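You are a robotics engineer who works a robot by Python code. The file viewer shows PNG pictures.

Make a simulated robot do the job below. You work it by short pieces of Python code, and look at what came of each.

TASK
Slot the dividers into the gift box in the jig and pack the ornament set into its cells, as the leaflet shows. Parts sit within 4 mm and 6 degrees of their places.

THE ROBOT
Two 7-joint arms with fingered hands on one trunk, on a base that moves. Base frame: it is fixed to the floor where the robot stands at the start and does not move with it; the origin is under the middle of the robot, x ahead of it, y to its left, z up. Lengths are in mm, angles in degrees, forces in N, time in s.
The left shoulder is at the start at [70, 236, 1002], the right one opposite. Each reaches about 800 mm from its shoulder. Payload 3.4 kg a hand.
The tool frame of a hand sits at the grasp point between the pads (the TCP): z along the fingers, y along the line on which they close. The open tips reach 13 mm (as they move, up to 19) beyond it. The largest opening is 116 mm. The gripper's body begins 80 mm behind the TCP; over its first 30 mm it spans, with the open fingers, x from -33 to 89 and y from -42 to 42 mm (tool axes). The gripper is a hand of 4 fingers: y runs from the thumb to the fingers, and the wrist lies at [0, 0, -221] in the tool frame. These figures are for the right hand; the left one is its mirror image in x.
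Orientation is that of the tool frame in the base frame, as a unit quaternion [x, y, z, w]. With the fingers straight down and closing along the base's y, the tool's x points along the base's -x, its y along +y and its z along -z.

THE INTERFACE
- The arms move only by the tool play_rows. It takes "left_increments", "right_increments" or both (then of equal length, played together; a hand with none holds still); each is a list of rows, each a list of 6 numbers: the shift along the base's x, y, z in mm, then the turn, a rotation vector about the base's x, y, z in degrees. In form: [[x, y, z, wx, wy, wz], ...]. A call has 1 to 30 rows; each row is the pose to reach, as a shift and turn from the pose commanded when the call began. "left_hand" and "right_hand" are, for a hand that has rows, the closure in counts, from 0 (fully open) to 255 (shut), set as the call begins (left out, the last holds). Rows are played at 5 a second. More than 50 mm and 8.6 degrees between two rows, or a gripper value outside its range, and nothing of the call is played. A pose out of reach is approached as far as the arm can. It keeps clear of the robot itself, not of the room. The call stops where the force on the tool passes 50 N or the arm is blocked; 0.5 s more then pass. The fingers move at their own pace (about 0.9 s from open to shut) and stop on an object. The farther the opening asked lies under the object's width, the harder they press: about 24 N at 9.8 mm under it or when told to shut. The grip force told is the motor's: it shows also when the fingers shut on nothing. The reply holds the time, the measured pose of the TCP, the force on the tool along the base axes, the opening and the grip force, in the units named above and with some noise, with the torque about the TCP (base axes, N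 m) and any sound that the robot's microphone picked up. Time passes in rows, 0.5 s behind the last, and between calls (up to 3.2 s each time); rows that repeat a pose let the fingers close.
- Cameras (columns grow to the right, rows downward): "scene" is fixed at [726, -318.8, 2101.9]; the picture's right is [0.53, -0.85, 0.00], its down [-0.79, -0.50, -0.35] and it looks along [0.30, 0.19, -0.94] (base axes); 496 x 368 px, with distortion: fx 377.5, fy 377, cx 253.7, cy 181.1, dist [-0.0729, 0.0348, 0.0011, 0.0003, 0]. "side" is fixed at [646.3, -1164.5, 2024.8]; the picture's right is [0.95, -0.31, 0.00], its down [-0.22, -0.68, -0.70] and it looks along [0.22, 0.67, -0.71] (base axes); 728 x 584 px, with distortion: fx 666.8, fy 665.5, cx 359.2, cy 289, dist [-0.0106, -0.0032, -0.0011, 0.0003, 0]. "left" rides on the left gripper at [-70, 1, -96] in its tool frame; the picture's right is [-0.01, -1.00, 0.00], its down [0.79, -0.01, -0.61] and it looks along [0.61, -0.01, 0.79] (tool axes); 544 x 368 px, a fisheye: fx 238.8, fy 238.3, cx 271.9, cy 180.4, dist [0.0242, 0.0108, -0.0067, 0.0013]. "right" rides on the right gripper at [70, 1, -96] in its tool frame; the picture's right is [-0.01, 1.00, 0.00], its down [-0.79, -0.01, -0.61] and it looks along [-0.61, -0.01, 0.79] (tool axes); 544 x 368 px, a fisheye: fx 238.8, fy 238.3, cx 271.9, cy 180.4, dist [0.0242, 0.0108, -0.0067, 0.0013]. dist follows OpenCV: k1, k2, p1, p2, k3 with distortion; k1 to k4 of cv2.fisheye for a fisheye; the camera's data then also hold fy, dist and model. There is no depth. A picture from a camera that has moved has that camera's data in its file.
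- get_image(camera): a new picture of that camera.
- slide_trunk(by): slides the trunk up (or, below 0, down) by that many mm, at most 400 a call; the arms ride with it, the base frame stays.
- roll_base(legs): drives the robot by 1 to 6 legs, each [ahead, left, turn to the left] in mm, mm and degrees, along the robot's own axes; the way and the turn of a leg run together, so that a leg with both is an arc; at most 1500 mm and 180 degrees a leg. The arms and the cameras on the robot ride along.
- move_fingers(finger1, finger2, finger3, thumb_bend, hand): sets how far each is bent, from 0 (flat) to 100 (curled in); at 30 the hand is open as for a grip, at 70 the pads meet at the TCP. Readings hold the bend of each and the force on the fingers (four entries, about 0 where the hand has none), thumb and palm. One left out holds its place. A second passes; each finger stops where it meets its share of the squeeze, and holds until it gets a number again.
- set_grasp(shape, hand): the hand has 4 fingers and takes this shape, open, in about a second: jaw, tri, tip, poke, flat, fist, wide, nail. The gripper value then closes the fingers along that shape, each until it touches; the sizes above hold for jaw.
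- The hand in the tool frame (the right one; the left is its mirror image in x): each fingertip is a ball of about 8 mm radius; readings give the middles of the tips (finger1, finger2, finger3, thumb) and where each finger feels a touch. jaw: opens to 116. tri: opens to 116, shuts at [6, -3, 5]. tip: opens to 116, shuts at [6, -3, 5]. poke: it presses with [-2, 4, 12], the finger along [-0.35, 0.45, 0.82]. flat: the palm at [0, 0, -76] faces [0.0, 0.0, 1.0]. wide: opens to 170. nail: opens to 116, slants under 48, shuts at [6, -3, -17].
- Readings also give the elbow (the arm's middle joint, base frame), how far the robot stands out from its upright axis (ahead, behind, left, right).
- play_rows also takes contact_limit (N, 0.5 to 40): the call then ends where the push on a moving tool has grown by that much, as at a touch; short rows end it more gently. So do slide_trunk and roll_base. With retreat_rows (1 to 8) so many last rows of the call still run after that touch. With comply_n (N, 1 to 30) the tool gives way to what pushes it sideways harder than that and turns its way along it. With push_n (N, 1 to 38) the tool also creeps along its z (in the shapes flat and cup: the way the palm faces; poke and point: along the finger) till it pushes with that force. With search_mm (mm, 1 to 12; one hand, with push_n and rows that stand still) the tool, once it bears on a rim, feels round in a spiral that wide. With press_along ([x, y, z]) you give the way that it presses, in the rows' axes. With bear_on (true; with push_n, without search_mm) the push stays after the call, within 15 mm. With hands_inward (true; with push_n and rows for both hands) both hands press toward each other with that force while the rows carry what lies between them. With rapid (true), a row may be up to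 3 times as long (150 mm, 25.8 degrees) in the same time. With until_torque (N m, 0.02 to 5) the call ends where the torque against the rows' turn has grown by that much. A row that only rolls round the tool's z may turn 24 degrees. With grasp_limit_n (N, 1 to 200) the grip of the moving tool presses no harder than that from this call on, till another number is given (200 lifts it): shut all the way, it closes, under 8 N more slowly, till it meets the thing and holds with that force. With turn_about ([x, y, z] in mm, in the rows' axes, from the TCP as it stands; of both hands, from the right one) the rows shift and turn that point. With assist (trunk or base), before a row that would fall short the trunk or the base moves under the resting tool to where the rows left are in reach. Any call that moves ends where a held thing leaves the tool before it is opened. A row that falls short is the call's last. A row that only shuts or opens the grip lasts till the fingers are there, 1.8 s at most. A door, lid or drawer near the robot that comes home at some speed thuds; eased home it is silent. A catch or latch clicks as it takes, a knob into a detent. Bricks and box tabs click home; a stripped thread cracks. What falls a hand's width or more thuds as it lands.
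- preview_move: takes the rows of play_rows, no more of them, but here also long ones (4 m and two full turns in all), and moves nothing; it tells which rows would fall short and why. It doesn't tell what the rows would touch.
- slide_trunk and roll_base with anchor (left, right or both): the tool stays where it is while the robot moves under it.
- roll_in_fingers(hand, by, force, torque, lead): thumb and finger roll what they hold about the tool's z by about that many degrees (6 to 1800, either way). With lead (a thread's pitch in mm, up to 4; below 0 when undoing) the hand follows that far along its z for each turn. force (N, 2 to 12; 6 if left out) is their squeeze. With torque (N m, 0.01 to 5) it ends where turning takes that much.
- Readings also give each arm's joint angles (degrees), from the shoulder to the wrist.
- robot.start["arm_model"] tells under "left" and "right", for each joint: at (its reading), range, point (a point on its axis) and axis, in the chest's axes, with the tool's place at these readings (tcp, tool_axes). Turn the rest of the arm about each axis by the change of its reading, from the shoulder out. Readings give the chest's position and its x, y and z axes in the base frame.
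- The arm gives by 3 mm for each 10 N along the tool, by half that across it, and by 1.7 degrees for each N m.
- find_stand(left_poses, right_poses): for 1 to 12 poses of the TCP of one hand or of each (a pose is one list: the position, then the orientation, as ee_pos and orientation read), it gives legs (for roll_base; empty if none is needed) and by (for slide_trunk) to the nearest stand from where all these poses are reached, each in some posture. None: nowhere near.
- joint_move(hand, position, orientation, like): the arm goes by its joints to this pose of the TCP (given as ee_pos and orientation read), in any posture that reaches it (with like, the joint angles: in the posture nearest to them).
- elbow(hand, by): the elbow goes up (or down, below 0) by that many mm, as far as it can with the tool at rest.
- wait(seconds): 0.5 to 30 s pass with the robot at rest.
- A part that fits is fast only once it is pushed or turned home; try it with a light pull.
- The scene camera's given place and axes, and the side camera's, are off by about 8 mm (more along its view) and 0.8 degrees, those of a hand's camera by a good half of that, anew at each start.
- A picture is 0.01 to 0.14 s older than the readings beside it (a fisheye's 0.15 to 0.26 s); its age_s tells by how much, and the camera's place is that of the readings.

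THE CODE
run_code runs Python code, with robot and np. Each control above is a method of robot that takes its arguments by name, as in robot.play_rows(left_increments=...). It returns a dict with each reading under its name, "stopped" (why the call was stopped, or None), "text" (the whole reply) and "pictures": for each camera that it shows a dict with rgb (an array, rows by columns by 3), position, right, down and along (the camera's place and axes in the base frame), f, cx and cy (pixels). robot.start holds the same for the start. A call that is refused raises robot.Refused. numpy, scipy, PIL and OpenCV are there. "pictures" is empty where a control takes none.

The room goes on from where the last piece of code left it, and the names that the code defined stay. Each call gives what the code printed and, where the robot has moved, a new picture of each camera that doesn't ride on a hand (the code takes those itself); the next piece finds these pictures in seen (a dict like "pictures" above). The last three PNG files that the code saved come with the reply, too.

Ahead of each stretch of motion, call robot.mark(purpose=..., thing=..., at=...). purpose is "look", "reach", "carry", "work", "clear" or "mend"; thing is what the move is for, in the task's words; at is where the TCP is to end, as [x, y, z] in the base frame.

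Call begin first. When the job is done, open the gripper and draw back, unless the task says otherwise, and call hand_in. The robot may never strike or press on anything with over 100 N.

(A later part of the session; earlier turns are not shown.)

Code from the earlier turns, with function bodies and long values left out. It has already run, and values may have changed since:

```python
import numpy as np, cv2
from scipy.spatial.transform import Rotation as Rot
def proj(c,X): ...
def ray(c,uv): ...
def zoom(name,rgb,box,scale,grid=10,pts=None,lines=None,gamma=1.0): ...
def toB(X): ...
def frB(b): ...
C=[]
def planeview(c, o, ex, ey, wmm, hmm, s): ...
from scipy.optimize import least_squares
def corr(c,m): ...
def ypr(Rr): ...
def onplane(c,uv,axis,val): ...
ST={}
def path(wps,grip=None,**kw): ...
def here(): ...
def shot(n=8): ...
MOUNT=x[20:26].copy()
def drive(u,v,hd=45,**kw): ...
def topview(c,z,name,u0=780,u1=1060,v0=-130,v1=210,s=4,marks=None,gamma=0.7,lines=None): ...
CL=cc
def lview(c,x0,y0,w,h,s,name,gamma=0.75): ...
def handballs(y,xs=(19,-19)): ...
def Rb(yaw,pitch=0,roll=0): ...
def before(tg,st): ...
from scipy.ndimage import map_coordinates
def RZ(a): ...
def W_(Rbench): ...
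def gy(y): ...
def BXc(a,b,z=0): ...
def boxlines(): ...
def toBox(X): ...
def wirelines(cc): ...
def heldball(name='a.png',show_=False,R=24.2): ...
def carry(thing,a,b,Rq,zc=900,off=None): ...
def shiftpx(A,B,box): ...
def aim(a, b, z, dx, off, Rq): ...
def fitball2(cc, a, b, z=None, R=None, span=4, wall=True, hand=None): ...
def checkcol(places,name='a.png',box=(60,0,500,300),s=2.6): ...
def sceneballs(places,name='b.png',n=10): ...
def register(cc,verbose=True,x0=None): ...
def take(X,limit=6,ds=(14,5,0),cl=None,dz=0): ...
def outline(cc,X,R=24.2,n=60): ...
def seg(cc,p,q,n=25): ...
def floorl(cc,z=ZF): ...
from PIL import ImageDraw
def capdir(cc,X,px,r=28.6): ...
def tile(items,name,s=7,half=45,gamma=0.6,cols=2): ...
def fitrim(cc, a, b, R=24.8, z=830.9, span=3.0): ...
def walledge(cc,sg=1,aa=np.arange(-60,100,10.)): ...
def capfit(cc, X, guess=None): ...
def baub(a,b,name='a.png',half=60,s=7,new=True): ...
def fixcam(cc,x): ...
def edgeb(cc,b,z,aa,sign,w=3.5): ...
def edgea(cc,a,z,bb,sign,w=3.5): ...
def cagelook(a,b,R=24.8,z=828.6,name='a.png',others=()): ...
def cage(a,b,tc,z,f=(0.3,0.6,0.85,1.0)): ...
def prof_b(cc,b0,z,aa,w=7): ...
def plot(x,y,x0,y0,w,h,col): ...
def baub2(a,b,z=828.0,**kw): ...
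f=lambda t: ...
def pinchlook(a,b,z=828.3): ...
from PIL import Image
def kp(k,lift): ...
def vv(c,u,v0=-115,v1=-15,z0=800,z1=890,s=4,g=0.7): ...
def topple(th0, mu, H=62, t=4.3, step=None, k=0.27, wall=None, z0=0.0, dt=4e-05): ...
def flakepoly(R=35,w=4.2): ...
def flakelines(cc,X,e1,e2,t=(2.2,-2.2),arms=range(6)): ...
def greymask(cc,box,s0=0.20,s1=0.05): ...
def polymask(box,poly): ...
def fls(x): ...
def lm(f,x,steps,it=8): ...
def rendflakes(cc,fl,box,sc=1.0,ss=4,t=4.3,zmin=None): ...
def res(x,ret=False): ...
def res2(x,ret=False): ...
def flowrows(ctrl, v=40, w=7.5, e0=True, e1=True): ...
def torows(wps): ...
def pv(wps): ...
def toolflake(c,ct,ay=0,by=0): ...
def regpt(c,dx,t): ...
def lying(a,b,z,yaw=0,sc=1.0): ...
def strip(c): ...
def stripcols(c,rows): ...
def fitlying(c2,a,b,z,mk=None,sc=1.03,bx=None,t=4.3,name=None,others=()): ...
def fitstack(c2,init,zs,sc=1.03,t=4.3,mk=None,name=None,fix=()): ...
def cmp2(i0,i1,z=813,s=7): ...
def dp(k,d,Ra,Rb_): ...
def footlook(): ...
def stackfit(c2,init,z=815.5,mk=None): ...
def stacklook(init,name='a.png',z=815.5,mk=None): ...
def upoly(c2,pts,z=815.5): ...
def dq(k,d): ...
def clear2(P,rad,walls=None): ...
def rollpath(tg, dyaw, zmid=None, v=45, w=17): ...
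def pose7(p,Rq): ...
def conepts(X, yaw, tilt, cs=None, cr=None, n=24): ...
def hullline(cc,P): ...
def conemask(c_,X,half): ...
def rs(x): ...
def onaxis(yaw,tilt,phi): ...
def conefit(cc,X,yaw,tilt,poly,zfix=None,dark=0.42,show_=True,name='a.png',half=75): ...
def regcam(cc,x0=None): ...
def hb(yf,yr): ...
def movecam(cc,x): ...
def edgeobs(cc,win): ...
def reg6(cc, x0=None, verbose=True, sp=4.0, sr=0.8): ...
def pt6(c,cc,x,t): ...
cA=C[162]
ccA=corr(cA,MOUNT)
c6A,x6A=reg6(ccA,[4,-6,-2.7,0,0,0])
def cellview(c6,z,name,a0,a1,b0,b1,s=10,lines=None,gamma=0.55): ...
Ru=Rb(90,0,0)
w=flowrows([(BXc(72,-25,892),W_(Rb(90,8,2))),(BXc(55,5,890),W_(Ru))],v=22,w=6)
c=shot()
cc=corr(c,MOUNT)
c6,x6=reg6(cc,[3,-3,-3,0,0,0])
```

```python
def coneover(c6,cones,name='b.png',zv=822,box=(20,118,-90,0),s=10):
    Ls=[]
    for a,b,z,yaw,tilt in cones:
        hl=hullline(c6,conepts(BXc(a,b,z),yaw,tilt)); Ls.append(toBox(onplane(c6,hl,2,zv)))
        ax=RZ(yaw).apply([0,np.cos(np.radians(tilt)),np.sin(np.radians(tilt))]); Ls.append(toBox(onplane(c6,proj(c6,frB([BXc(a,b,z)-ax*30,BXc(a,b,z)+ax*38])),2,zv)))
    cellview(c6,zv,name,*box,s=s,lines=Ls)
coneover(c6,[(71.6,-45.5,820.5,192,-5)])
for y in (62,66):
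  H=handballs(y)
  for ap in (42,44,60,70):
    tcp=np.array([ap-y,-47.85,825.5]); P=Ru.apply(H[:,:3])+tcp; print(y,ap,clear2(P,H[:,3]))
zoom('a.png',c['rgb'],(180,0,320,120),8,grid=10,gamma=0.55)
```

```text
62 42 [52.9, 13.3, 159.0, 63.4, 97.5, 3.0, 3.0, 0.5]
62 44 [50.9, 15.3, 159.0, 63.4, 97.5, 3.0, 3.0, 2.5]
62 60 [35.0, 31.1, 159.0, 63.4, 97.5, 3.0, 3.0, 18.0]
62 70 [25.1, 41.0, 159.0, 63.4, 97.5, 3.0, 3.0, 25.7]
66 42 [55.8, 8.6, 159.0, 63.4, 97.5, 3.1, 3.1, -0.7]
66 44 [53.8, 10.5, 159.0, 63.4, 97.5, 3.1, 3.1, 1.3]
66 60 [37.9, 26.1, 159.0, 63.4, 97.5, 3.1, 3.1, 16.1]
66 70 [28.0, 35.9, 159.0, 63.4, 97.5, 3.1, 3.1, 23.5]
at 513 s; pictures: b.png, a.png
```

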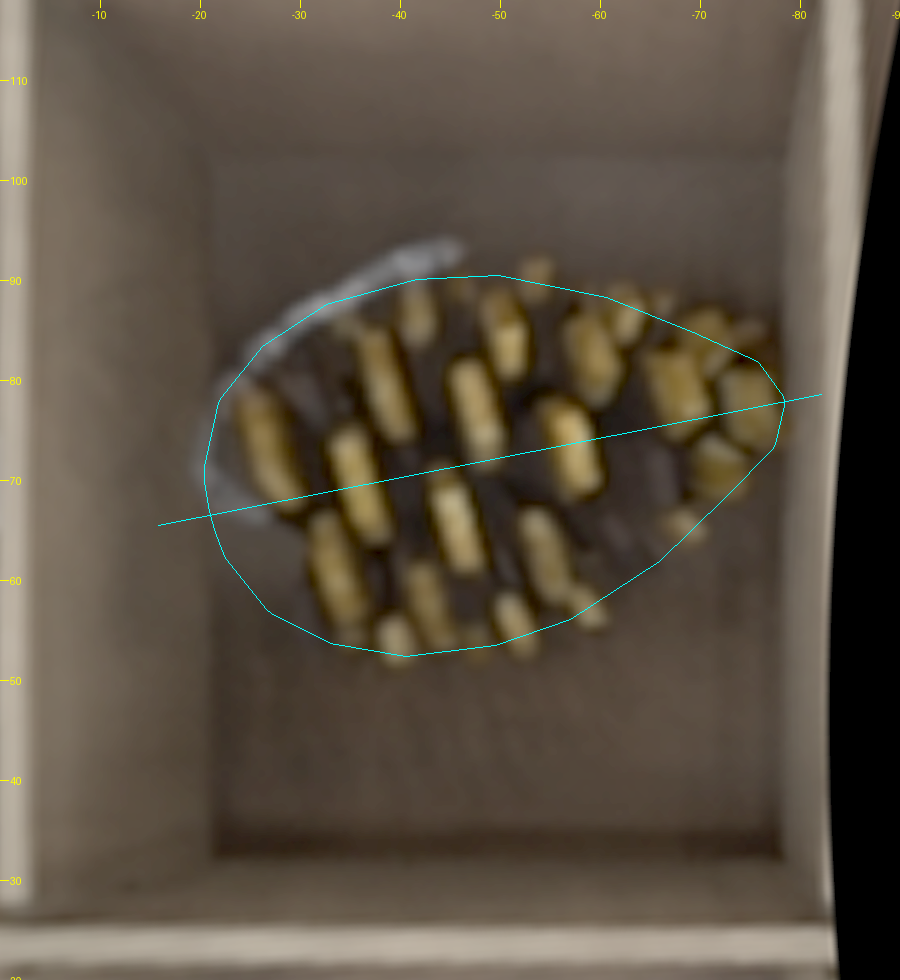

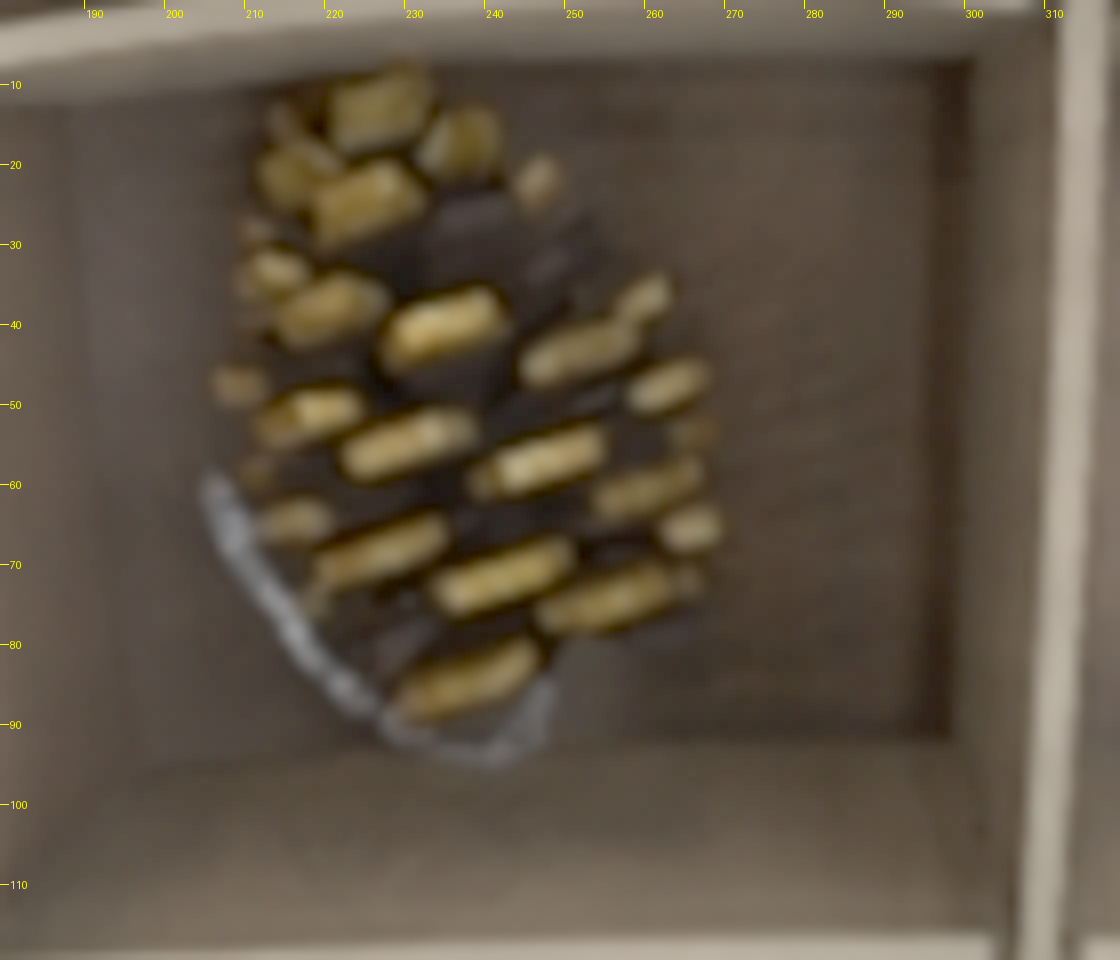

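```python
def offs(c,cc,x6): return pt6(c,cc,x6,[0,0,0])-toBox(toB(ST['cp']))
OFF=offs(c,cc,x6); print(OFF)
def cmd(a,b,z): return BXc(*(np.array([a,b,z])-OFF))
robot.mark(purpose='mend',thing='pine cone',at=frB(cmd(-18,-47.85,826)).tolist())
w=flowrows([(cmd(-12,-44,890),W_(Ru)),(cmd(-17.5,-47.85,871),W_(Ru))],v=28,w=6); pv(w)
r=path(w)
```

```text
[-0.6 -0.1 -2.8]
6 every row is in reach
t 515.0 stop None | est [898.5  -7.8 873.8] [89.98, -0.12, 0.13] meas [898.   -8.  873.9] F [-0.1 -0.4  0.6] M [-0.0, 0.04, 0.02] gap 108.6 grip 0.0 ff [0.0, 0.0, 0.0, 0.0, 0.0, 0.1]
   tips [[18.6, 61.8, 5.2], [-18.2, 62.6, 5.4], [-18.9, -62.3, 4.8], [17.6, -62.2, 5.1]] q [42.8, 77.9, -48.4, 121.4, 80.0, -90.1, -93.7] chest 1142.7 base [397.3 -64.1] 46.0
at 515 s; pictures: scene, side
```

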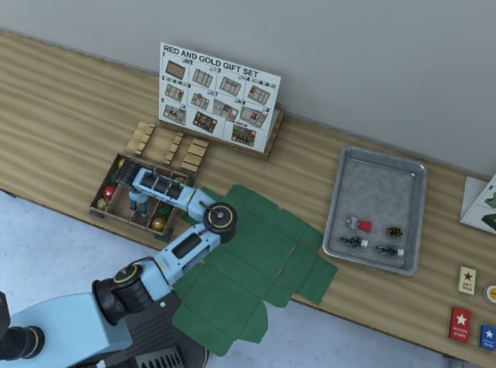

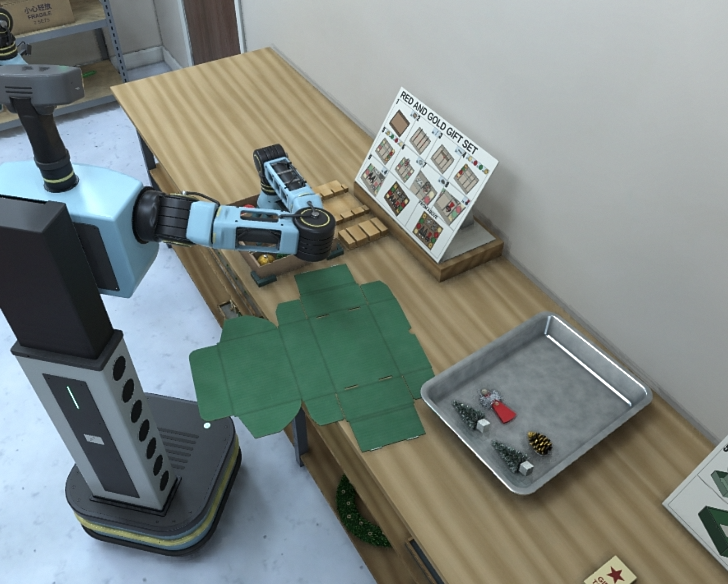

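```python
def look6(x0=None,name='a.png',box=(0,0,544,368),s=2):
    global c,cc,c6,x6,OFF
    c=shot(); cc=corr(c,MOUNT); c6,x6=reg6(cc,x6 if x0 is None else x0); OFF=offs(c,cc,x6); print('tcp',pt6(c,cc,x6,[0,0,0]),'OFF',OFF)
    print('tips',[np.round(pt6(c,cc,x6,t),1).tolist() for t in c['tips']])
    zoom(name,c['rgb'],box,s,grid=50,gamma=0.7,lines=wirelines(c6))
look6()
```

```text
shot 166
   reg6 [2.64, -2.93, -0.44, 0.33, -0.22, 0.09] {'a-108': (38, -0.0), 'a28': (62, 0.3), 'a108': (28, -0.3), 'b-81': (65, -0.1), 'b-14': (35, -0.0), 'b81': (10, 0.1)} rms 0.18
tcp [-15.2 -50.7 873.8] OFF [ 2.3 -2.7  0. ]
tips [[-77.0, -69.3, 868.4], [-77.8, -32.5, 868.5], [47.1, -31.7, 869.3], [47.0, -68.2, 868.7]]
at 515 s; pictures: a.png
```

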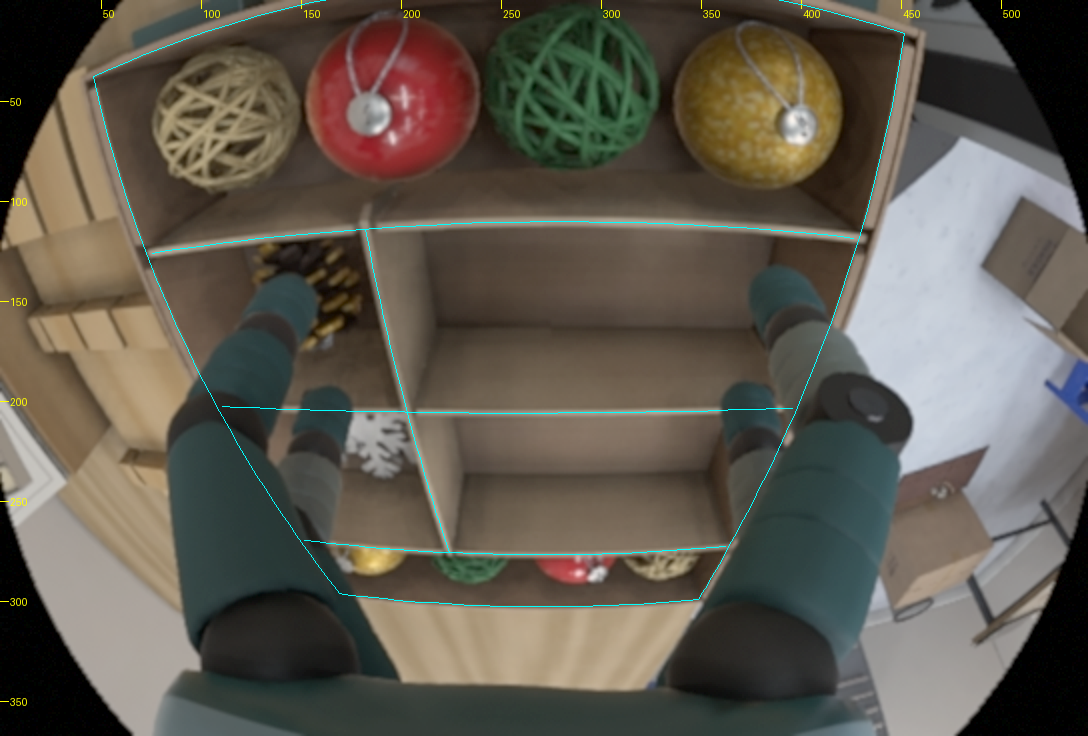

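```python
r=path([(cmd(-17.2,-47.4,868),W_(Ru)),(cmd(-17.6,-47.2,858),W_(Ru)),(cmd(-17.6,-47.2,846),W_(Ru))],quiet=True)
r=path([(cmd(-17.6,-47.3,z),W_(Ru)) for z in (841,836,831,827)]+[(cmd(a,-47.3,826),W_(Ru)) for a in (-15.5,-13,-10.5,-8,-5.5,-3,-1,0.5)],contact_limit=3.5)
```

```text
t 518.9 stop None | est [916.   -3.7 826. ] [89.89, -0.05, -0.18] meas [916.5  -3.5 826. ] F [-0.  -0.6  0.7] M [-0.01, -0.02, -0.02] gap 108.6 grip 0.1 ff [0.0, 0.0, 0.0, 0.0, 0.1, 0.0]
   tips [[18.6, 61.8, 5.2], [-18.2, 62.6, 5.4], [-18.9, -62.3, 4.8], [17.6, -62.2, 5.1]] q [39.6, 73.6, -51.5, 114.3, 74.1, -85.8, -97.0] chest 1142.7 base [397.3 -64.1] 46.0
at 519 s; pictures: scene, side
```

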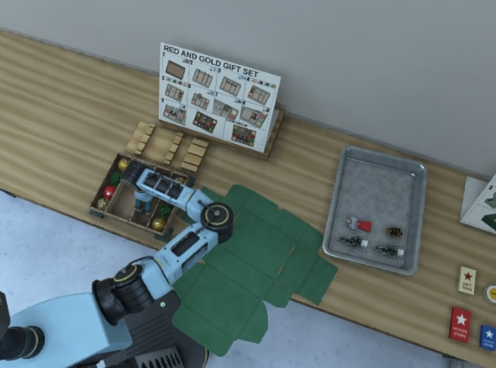

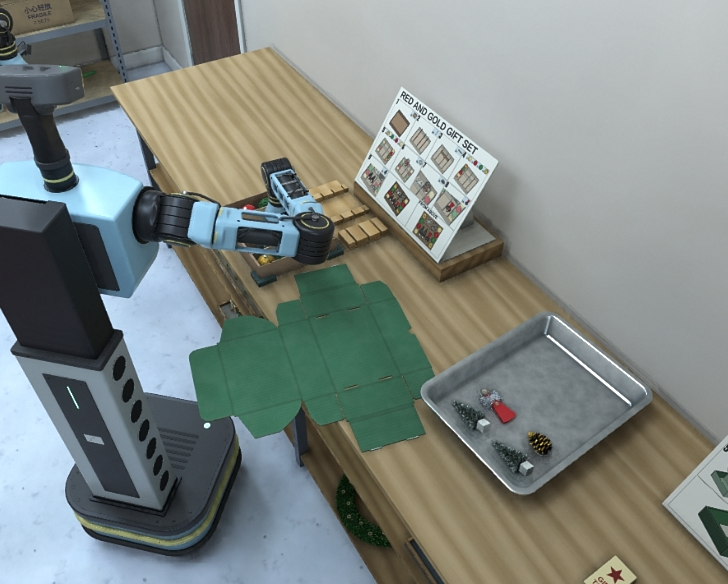

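```python
look6(box=(80,40,260,220),s=6)
cellview(c6,822,'b.png',20,118,-90,0)
```

```text
shot 167
   reg6 [1.17, -1.88, -2.78, 0.02, -0.17, 0.14] {'a-108': (22, -0.0), 'a28': (64, 0.4), 'a108': (19, -0.3), 'b-81': (61, -0.2), 'b-14': (26, 0.2)} rms 0.18
tcp [  0.6 -46.  823.3] OFF [ 1.9 -1.6 -2.7]
tips [[-61.1, -64.7, 818.0], [-62.0, -27.9, 817.7], [62.9, -27.1, 818.6], [62.9, -63.6, 818.4]]
at 519 s; pictures: a.png, b.png
```

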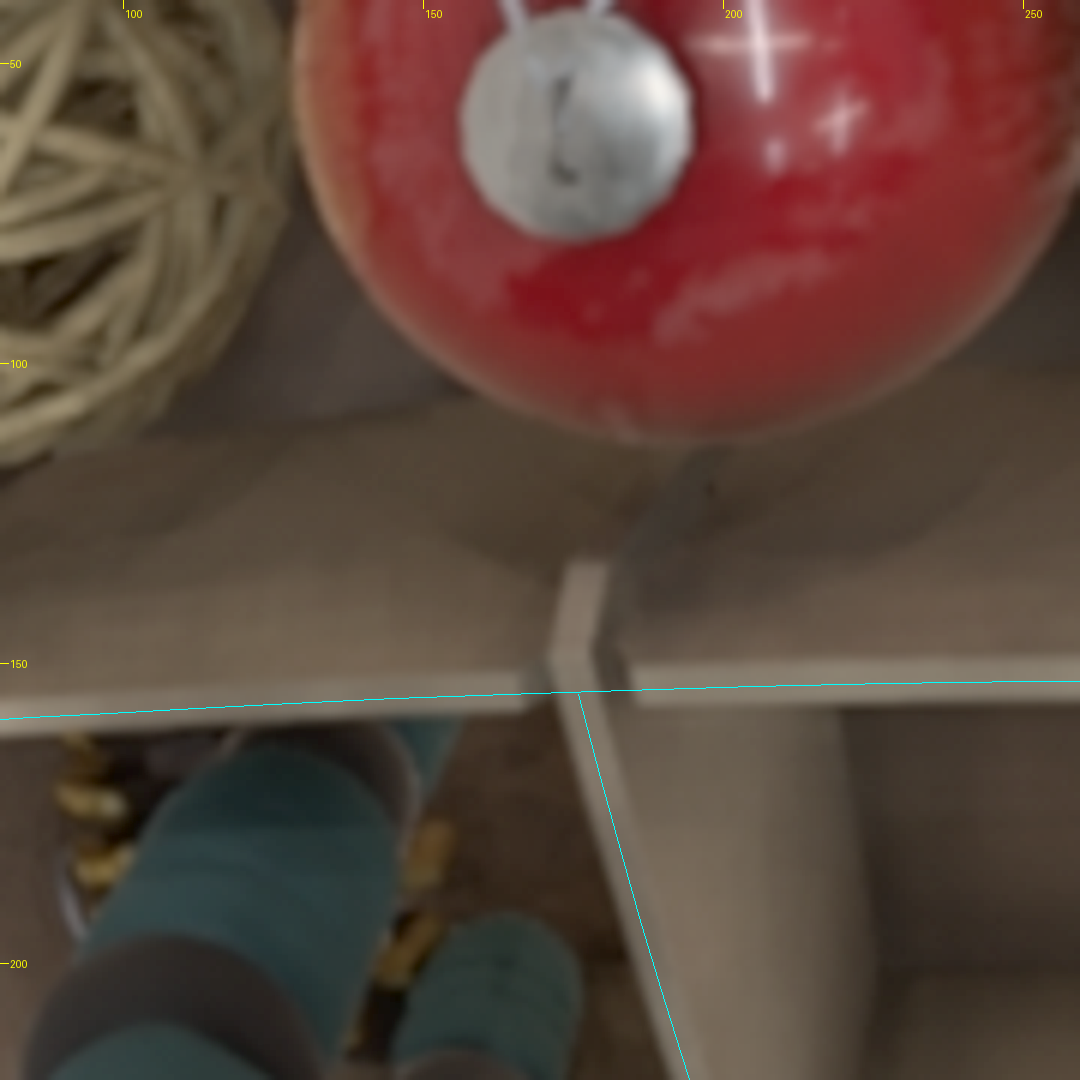

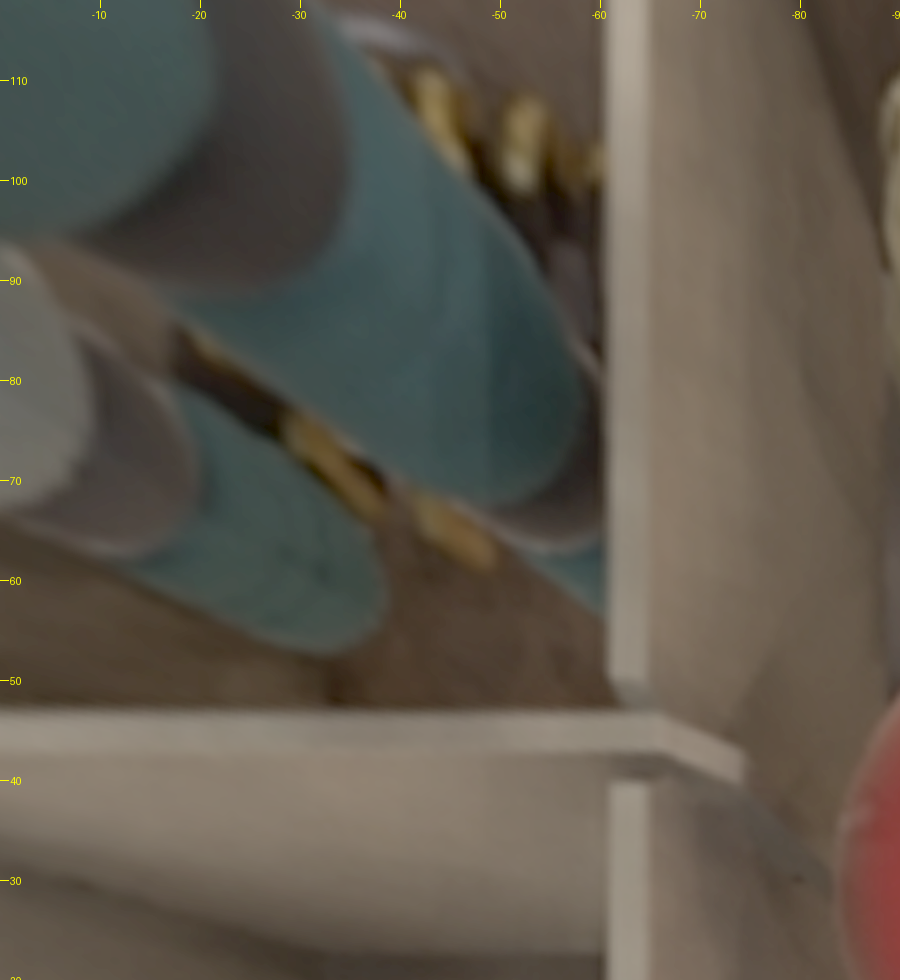

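```python
cL=dict(c6); cT=reg6(corr(C[165],MOUNT),[0,-1,-3,0,0,0])[0]
def coneR(yaw,tilt,roll):
    ax=RZ(yaw).apply([0,np.cos(np.radians(tilt)),np.sin(np.radians(tilt))]); e1=RZ(yaw).apply([1,0,0]); e2=np.cross(e1,ax)
    return Rot.from_matrix(np.c_[e1,ax,e2])*Rot.from_rotvec([0,np.radians(roll),0])
CS2=np.array([4,6,10,16,24,32,42,50,56,58.]); CR2=np.array([3,10,15,18,19,18,14.5,10.5,6,0.5])
def conesurf(ns=110,nt=240):
    s=np.linspace(4,58,ns); r_=np.interp(s,CS2,CR2); t=np.linspace(0,2*np.pi,nt,endpoint=False); S,T=np.meshgrid(s,t); Rr=np.interp(S,CS2,CR2); dR=np.interp(S,s,np.gradient(r_,s))
    P=np.stack([Rr*np.cos(T),S-24,Rr*np.sin(T)],-1).reshape(-1,3); N=np.stack([np.cos(T),-dR,np.sin(T)],-1).reshape(-1,3); return P,N/np.linalg.norm(N,axis=1)[:,None]
CP,CN=conesurf()
def conecol(cam,pose):
    a,b,z,yaw,tilt,roll=pose; R_=coneR(yaw,tilt,roll); X=R_.apply(CP)+BXc(a,b,z); d=toB(cam['position'])-X; vis=(R_.apply(CN)*d).sum(1)/np.linalg.norm(d,axis=1)
    uv=proj(cam,frB(X)); g=cam['rgb'].astype(float); return np.array([map_coordinates(g[...,k],[uv[:,1],uv[:,0]],order=1) for k in range(3)]).T,vis,uv
P0=(71.6,-45.5,820.5,195,-5,0); col0,vis0,_=conecol(cT,P0)
def render(cam,pose,box,s):
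    _,vis,uv=conecol(cam,pose); ok=(vis>0)&(vis0>0.1); im=Image.new('RGB',((box[2]-box[0])*s,(box[3]-box[1])*s),(90,90,120)); dr=ImageDraw.Draw(im)
    for (x,y),cl in zip(uv[ok],col0[ok]):
        x=(x-box[0]+.5)*s; y=(y-box[1]+.5)*s; dr.ellipse([x-3,y-3,x+3,y+3],fill=tuple((255*(cl/255)**0.6).astype(int)))
    return im
bx=(70,130,190,240)
ims=[Image.fromarray(c['rgb']).crop(bx).resize((600,550),Image.BICUBIC).point(lambda v:255*(v/255)**0.6)]+[render(cL,p,bx,5) for p in ((82,-46,820.5,180,-5,0),(82,-46,820.5,168,-5,0),(82,-46,820.5,192,-5,0))]
o_=Image.new('RGB',(1200,1100)); [o_.paste(im,(600*(i%2),550*(i//2))) for i,im in enumerate(ims)]; o_.save('a.png')
```

```text
reg6 [-0.55, -1.1, -2.9, 0.3, -0.26, -0.01] {'a-108': (36, -0.0), 'a28': (68, -0.1), 'a108': (57, 0.1), 'b-81': (19, 0.0), 'b-14': (59, -0.0), 'b81': (22, -0.0)} rms 0.27
at 519 s; pictures: a.png
```

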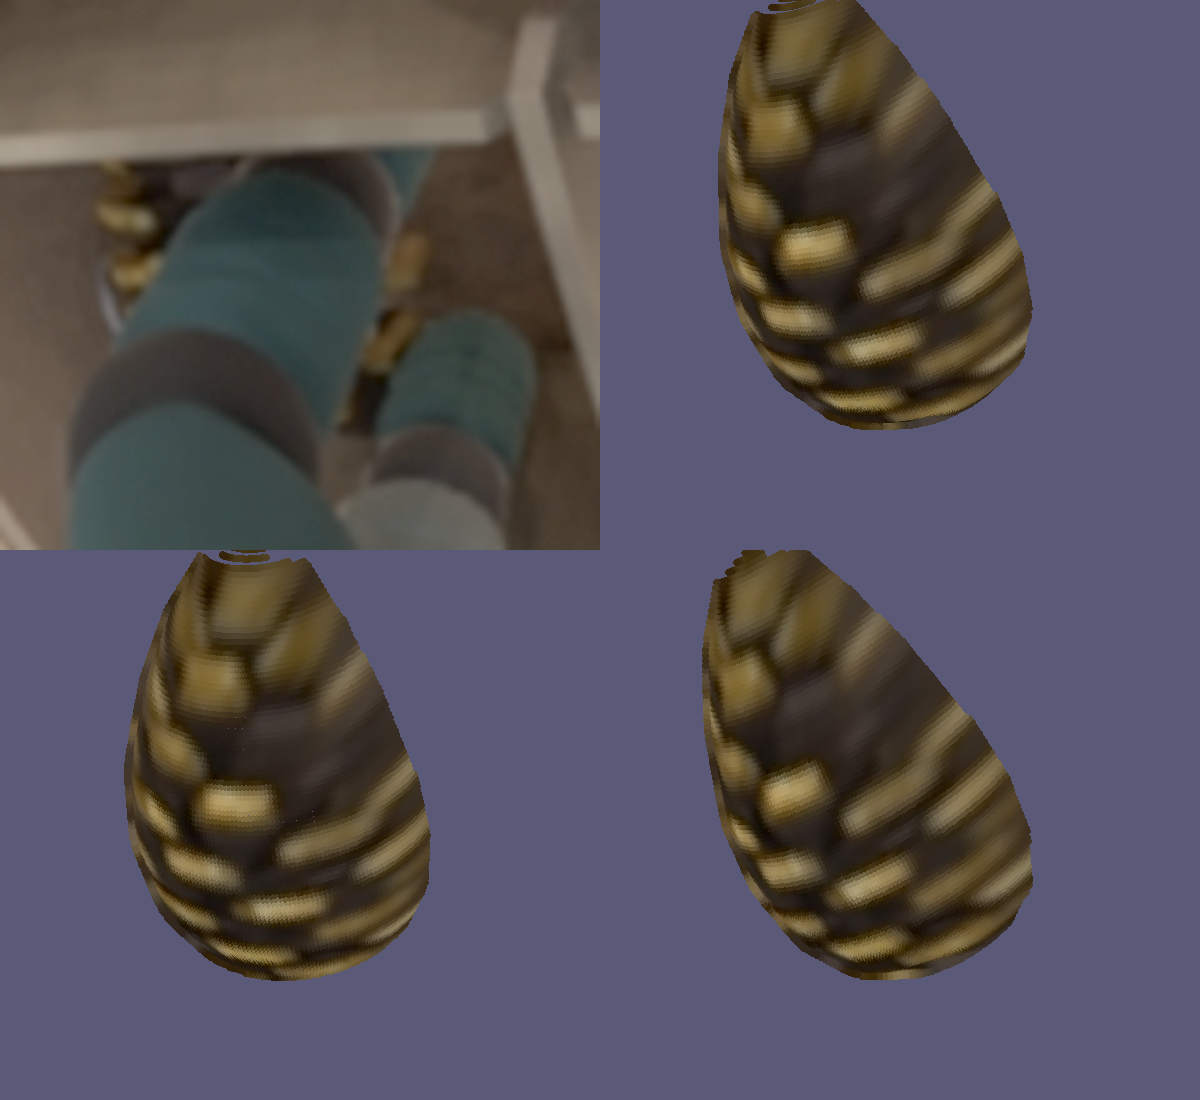

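```python
r=path([(cmd(a,-46.3,823.5),W_(Ru)) for a in (2,3.8,5.3,6.1)],contact_limit=3.5)
if not r['stopped']:
    robot.mark(purpose='clear',thing='pine cone',at=frB(cmd(15,-10,888)).tolist())
    w=[(cmd(4,-46.6,824.5),W_(Ru)),(cmd(1,-47.2,831),W_(Ru)),(cmd(-1,-47.4,846),W_(Ru)),(cmd(-1,-47.4,866),W_(Ru)),(cmd(2,-43,882),W_(Ru)),(cmd(9,-28,889),W_(Ru)),(cmd(14,-15,890),W_(Ru)),(cmd(15,-10,890),W_(Ru))]
    r=path(w)
```

```text
t 520.1 stop None | est [922.   -4.7 825.3] [89.89, -0.05, -0.18] meas [922.5  -4.9 824.9] F [-0.1  0.3  0.1] M [0.01, 0.02, -0.05] gap 108.6 grip 0.1 ff [0.1, 0.1, 0.3, 0.1, 0.4, 0.0]
   tips [[18.6, 61.8, 5.2], [-18.2, 62.6, 5.4], [-18.9, -62.3, 4.8], [17.6, -62.2, 5.1]] q [39.7, 73.6, -51.4, 113.3, 74.3, -85.8, -98.1] chest 1142.7 base [397.3 -64.1] 46.0
t 522.6 stop None | est [930.1  33.  892.4] [89.98, 0.0, 0.01] meas [930.3  33.4 892.3] F [-0.2  0.7  1.1] M [0.0, 0.01, -0.01] gap 108.7 grip 0.1 ff [0.1, 0.0, 0.1, 0.0, 0.0, 0.1]
   tips [[18.6, 61.8, 5.2], [-18.2, 62.6, 5.4], [-18.9, -62.3, 4.8], [17.6, -62.2, 5.1]] q [49.5, 65.6, -47.6, 109.5, 76.6, -99.1, -96.9] chest 1142.7 base [397.3 -64.2] 46.0
at 523 s; pictures: scene, side
```

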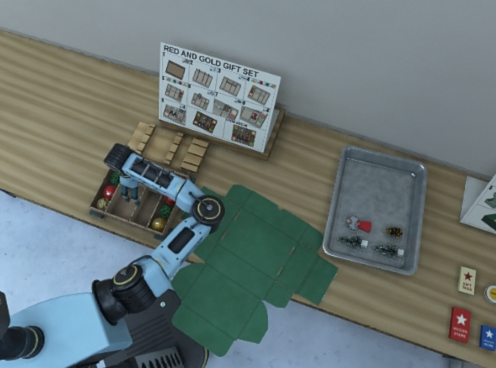

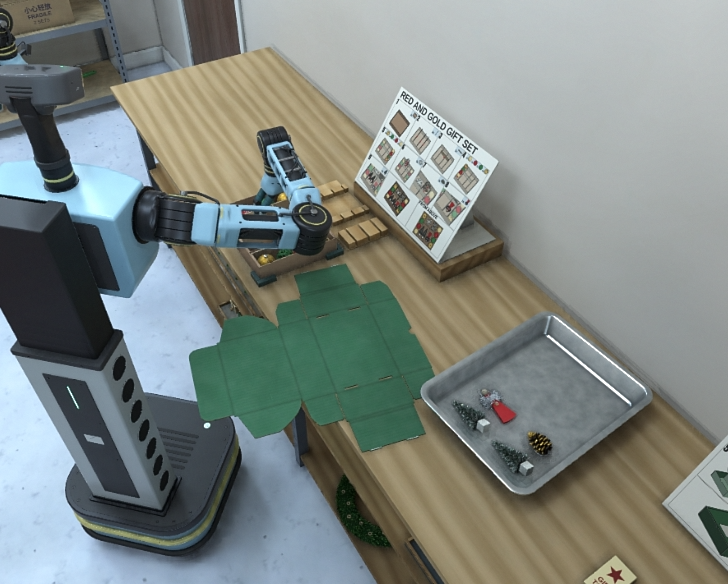

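```python
look6(box=(80,0,300,160),s=5)
coneover(c6,[(88.7,-44.5,820.5,180,-5)])
```

```text
shot 168
   reg6 [0.33, -2.47, -2.98, 0.15, -0.3, -0.04] {'a-108': (28, -0.0), 'a28': (62, 0.1), 'a108': (42, -0.0), 'b-81': (65, 0.0), 'b-14': (43, -0.0), 'b81': (26, 0.0)} rms 0.17
tcp [ 14.4  -9.7 889.7] OFF [ 1.1 -1.7 -2.9]
tips [[-47.4, -28.3, 884.1], [-48.1, 8.5, 884.0], [76.8, 9.1, 885.2], [76.6, -27.4, 884.8]]
at 523 s; pictures: a.png, b.png
```

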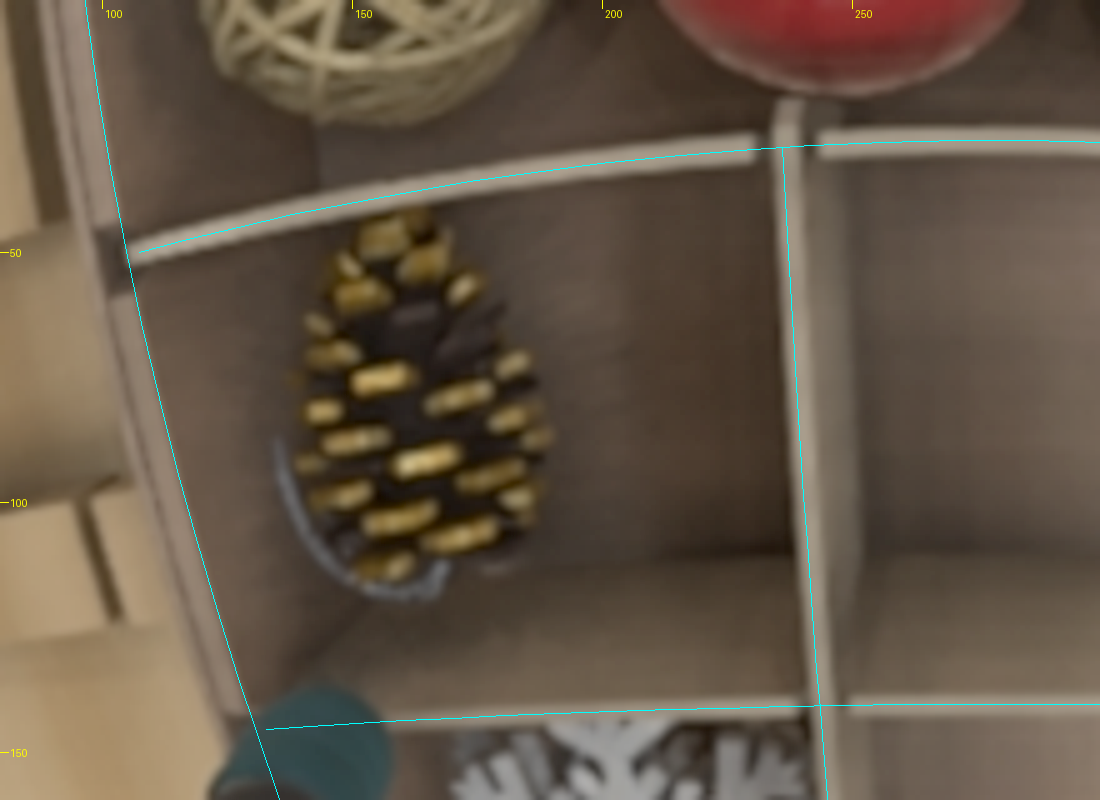

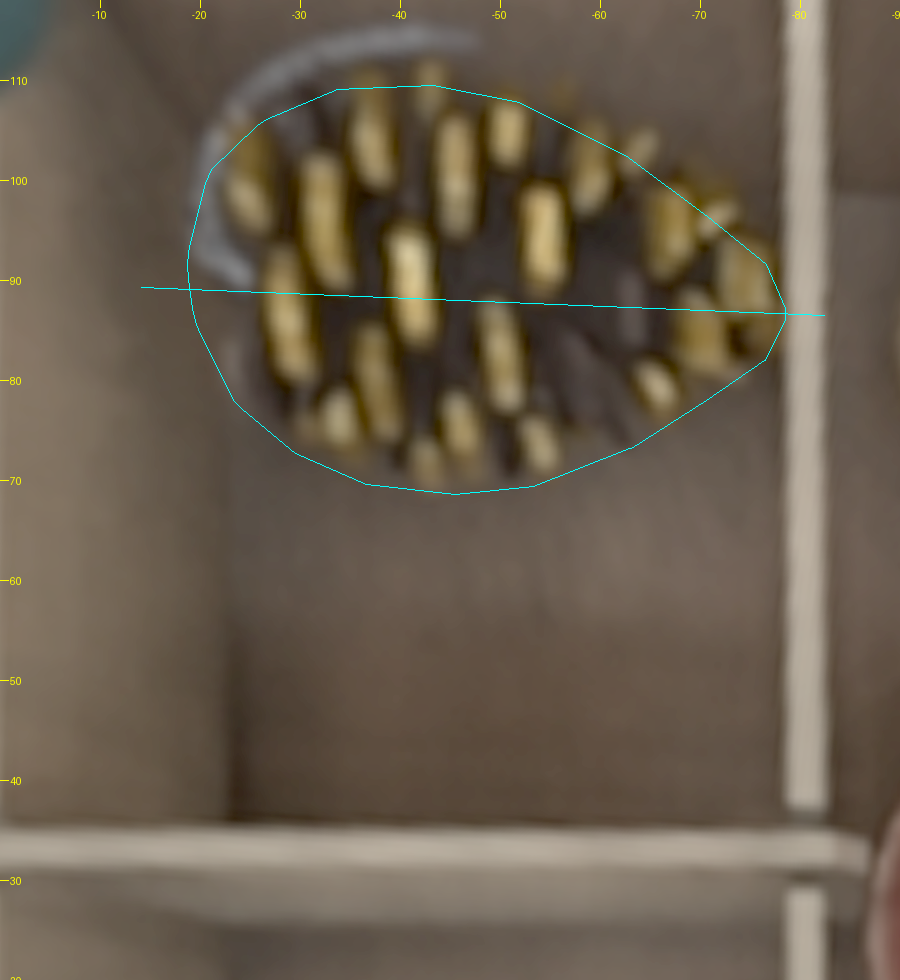

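```python
coneover(c6,[(90.3,-44.5,820.5,180,-3)])
lview(CL,342,90,26,32,36,'a.png',gamma=0.6)
ims=[]
for k in (156,157,158,159,160,161):
    ck=corr(C[k],MOUNT); uv=proj(ck,frB([[1081,-849,824],[1150,-846,824]])); print(k,toB(C[k]['p']),ypr(C[k]['R']),uv.round())
ck=corr(C[158],MOUNT); topview(ck,824,'c.png',1040,1200,-900,-800,7,gamma=0.6)
```

```text
156 [896.2  24.  823.6] [-89.92, -4.05, -7.83] [[325. 349.]
 [343. 348.]]
157 [983.5  36.6 902. ] [-90.04, 0.07, 0.07] [[300. 359.]
 [318. 358.]]
158 [1134.3 -821.8  910.8] [-87.98, 0.14, 0.01] [[207. 145.]
 [285. 143.]]
159 [1150.7 -844.6  834.4] [-87.59, -22.93, -5.81] [[177. 150.]
 [272. 172.]]
160 [1150.6 -846.1  832. ] [-87.63, -22.86, -5.8] [[174. 150.]
 [271. 173.]]
161 [1141.  -814.7  912.4] [-87.62, 0.18, -0.15] [[201. 151.]
 [277. 149.]]
at 523 s; pictures: b.png, a.png, c.png
```

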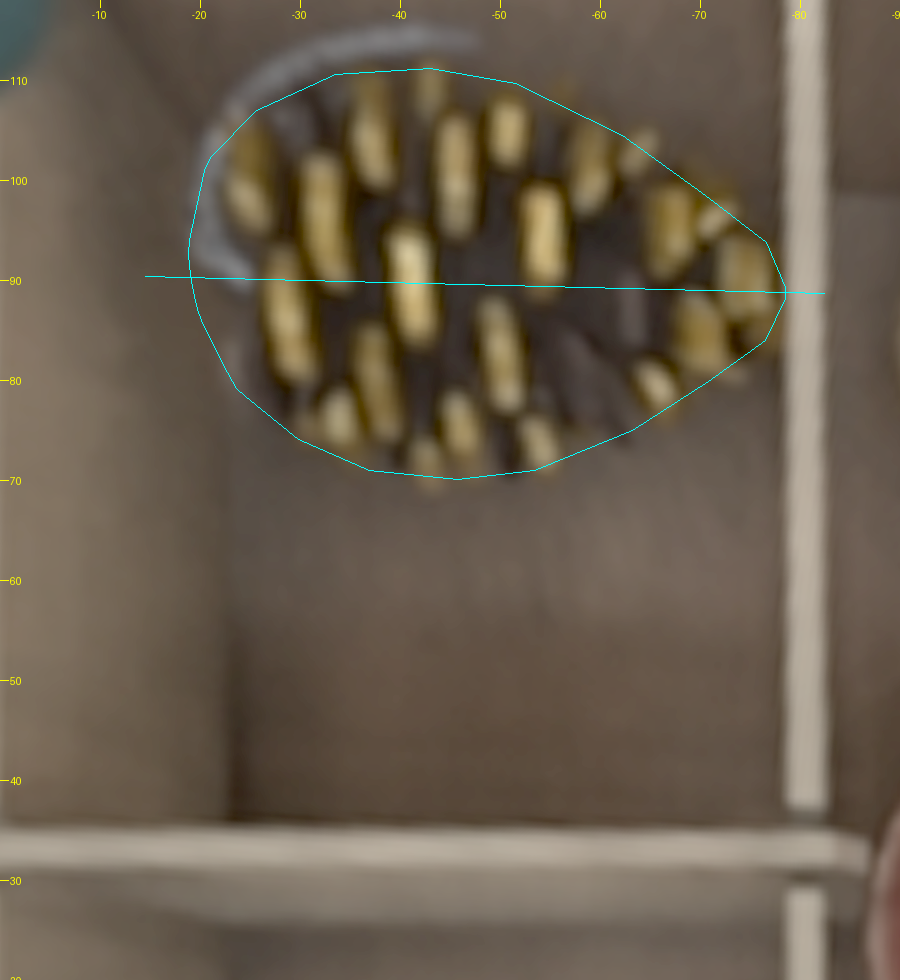

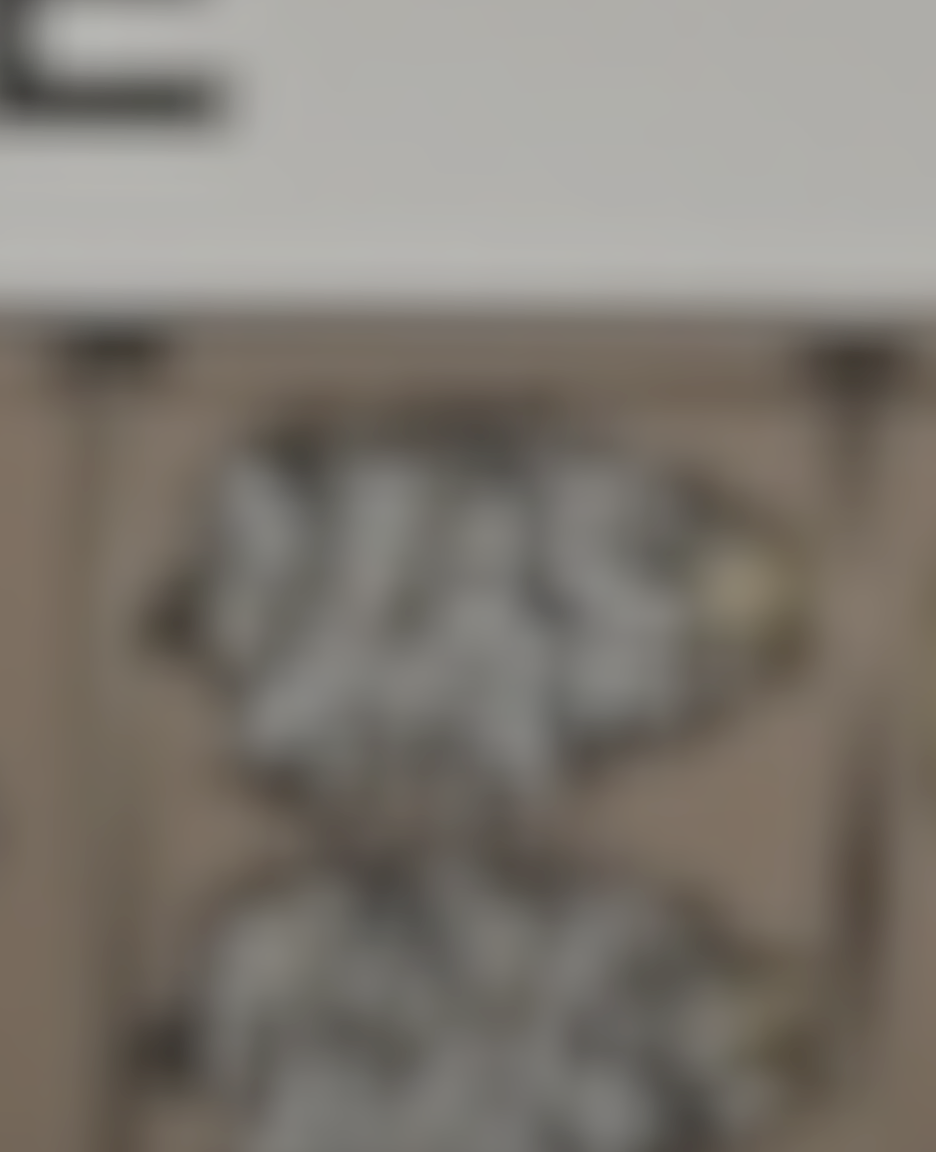

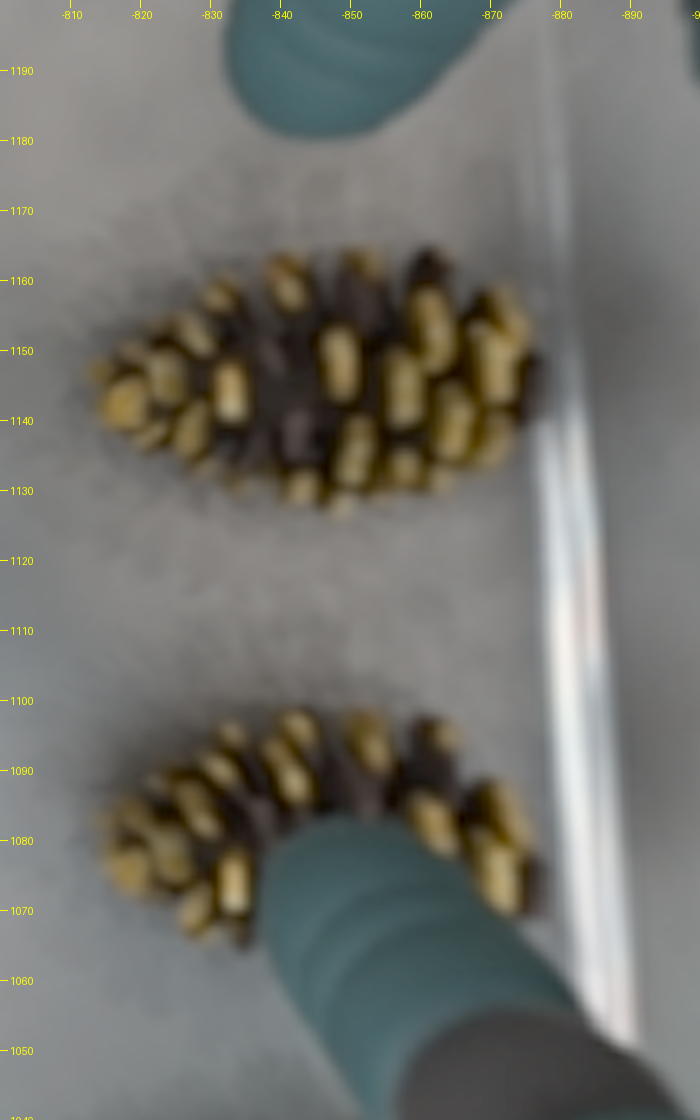

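```python
Rp=onaxis(2.3,-5,0); X2=np.array([1081,-849,823.])
robot.mark(purpose='reach',thing='pine cone',at=frB(X2+[0,0,6]).tolist())
TRAYST=(485,-690)
pre=before([1081,-835,900],TRAYST); print(pre,here())
w=rollpath(pre,-177.7,w=8.2,zmid=8); pv(w)
r=path(w,grip=gy(33))
if not r['stopped'] and np.linalg.norm(toB(ST['m'])-pre)<6:
    r=drive(*TRAYST)
```

```text
[ 993.3 -209.2  900. ] [929.9  32.5 892.6]
24 every row is in reach
t 528.1 stop None | est [ 994.5 -209.5  899.6] [-87.66, -0.26, -0.18] meas [ 995.1 -209.6  899.5] F [-0.1  0.8 -0.6] M [0.02, 0.01, -0.01] gap 49.7 grip 0.1 ff [0.0, 0.1, 0.1, 0.0, 0.0, 0.0]
   tips [[19.3, 33.2, 4.7], [-19.0, 33.1, 5.1], [-19.0, -33.4, 4.4], [17.9, -32.8, 4.6]] q [37.9, 114.3, -56.6, 108.8, 103.8, -69.6, 41.8] chest 1140.8 base [397.3 -64.1] 46.0
t 532.0 stop None | est [1092.3 -820.7  898.4] [-87.88, -0.27, -0.17] meas [1092.3 -820.7  898.4] F [ 0.6 -0.6  0.6] M [-0.0, -0.01, -0.01] gap 49.7 grip 0.1 ff [0.1, 0.0, 0.0, 0.0, 0.1, 0.0]
   tips [[19.3, 33.2, 4.7], [-19.0, 33.1, 5.1], [-19.0, -33.4, 4.4], [17.9, -32.8, 4.6]] q [37.9, 114.3, -56.6, 108.8, 103.8, -69.6, 41.8] chest 1141.2 base [ 491.9 -675. ] 45.7
at 532 s; pictures: scene, side
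```

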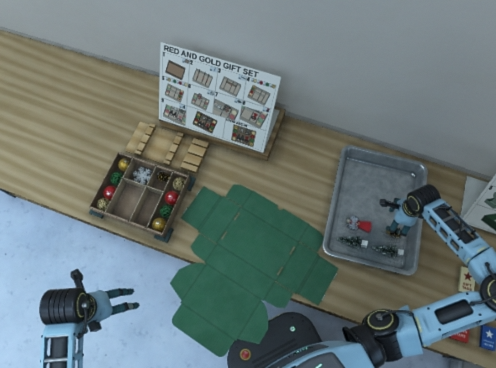

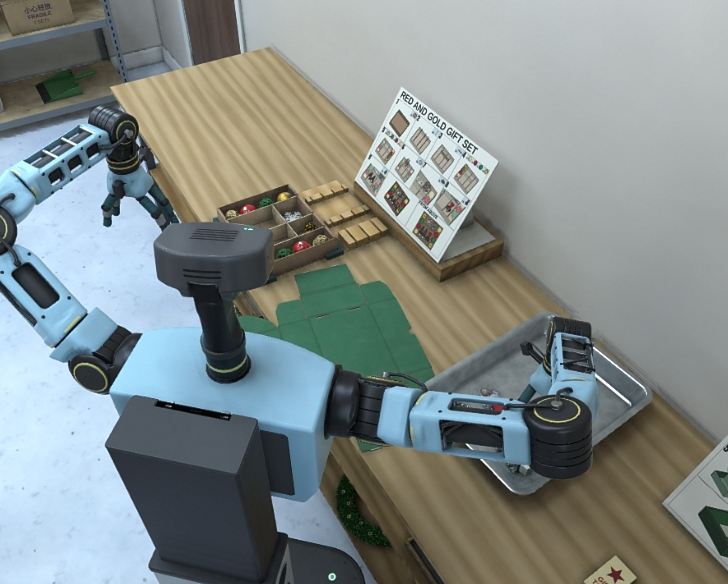

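```python
c=shot(); cc=corr(c,MOUNT)
Image.fromarray(c['rgb']).resize((1088,736)).point(lambda v:255*(v/255)**0.75).save('a.png')
hl=hullline(cc,conepts(X2,2.3,-5))
topview(cc,823,'b.png',980,1130,-910,-780,7,gamma=0.6,lines=[onplane(cc,hl,2,823)])
```

```text
shot 169
at 532 s; pictures: a.png, b.png
```

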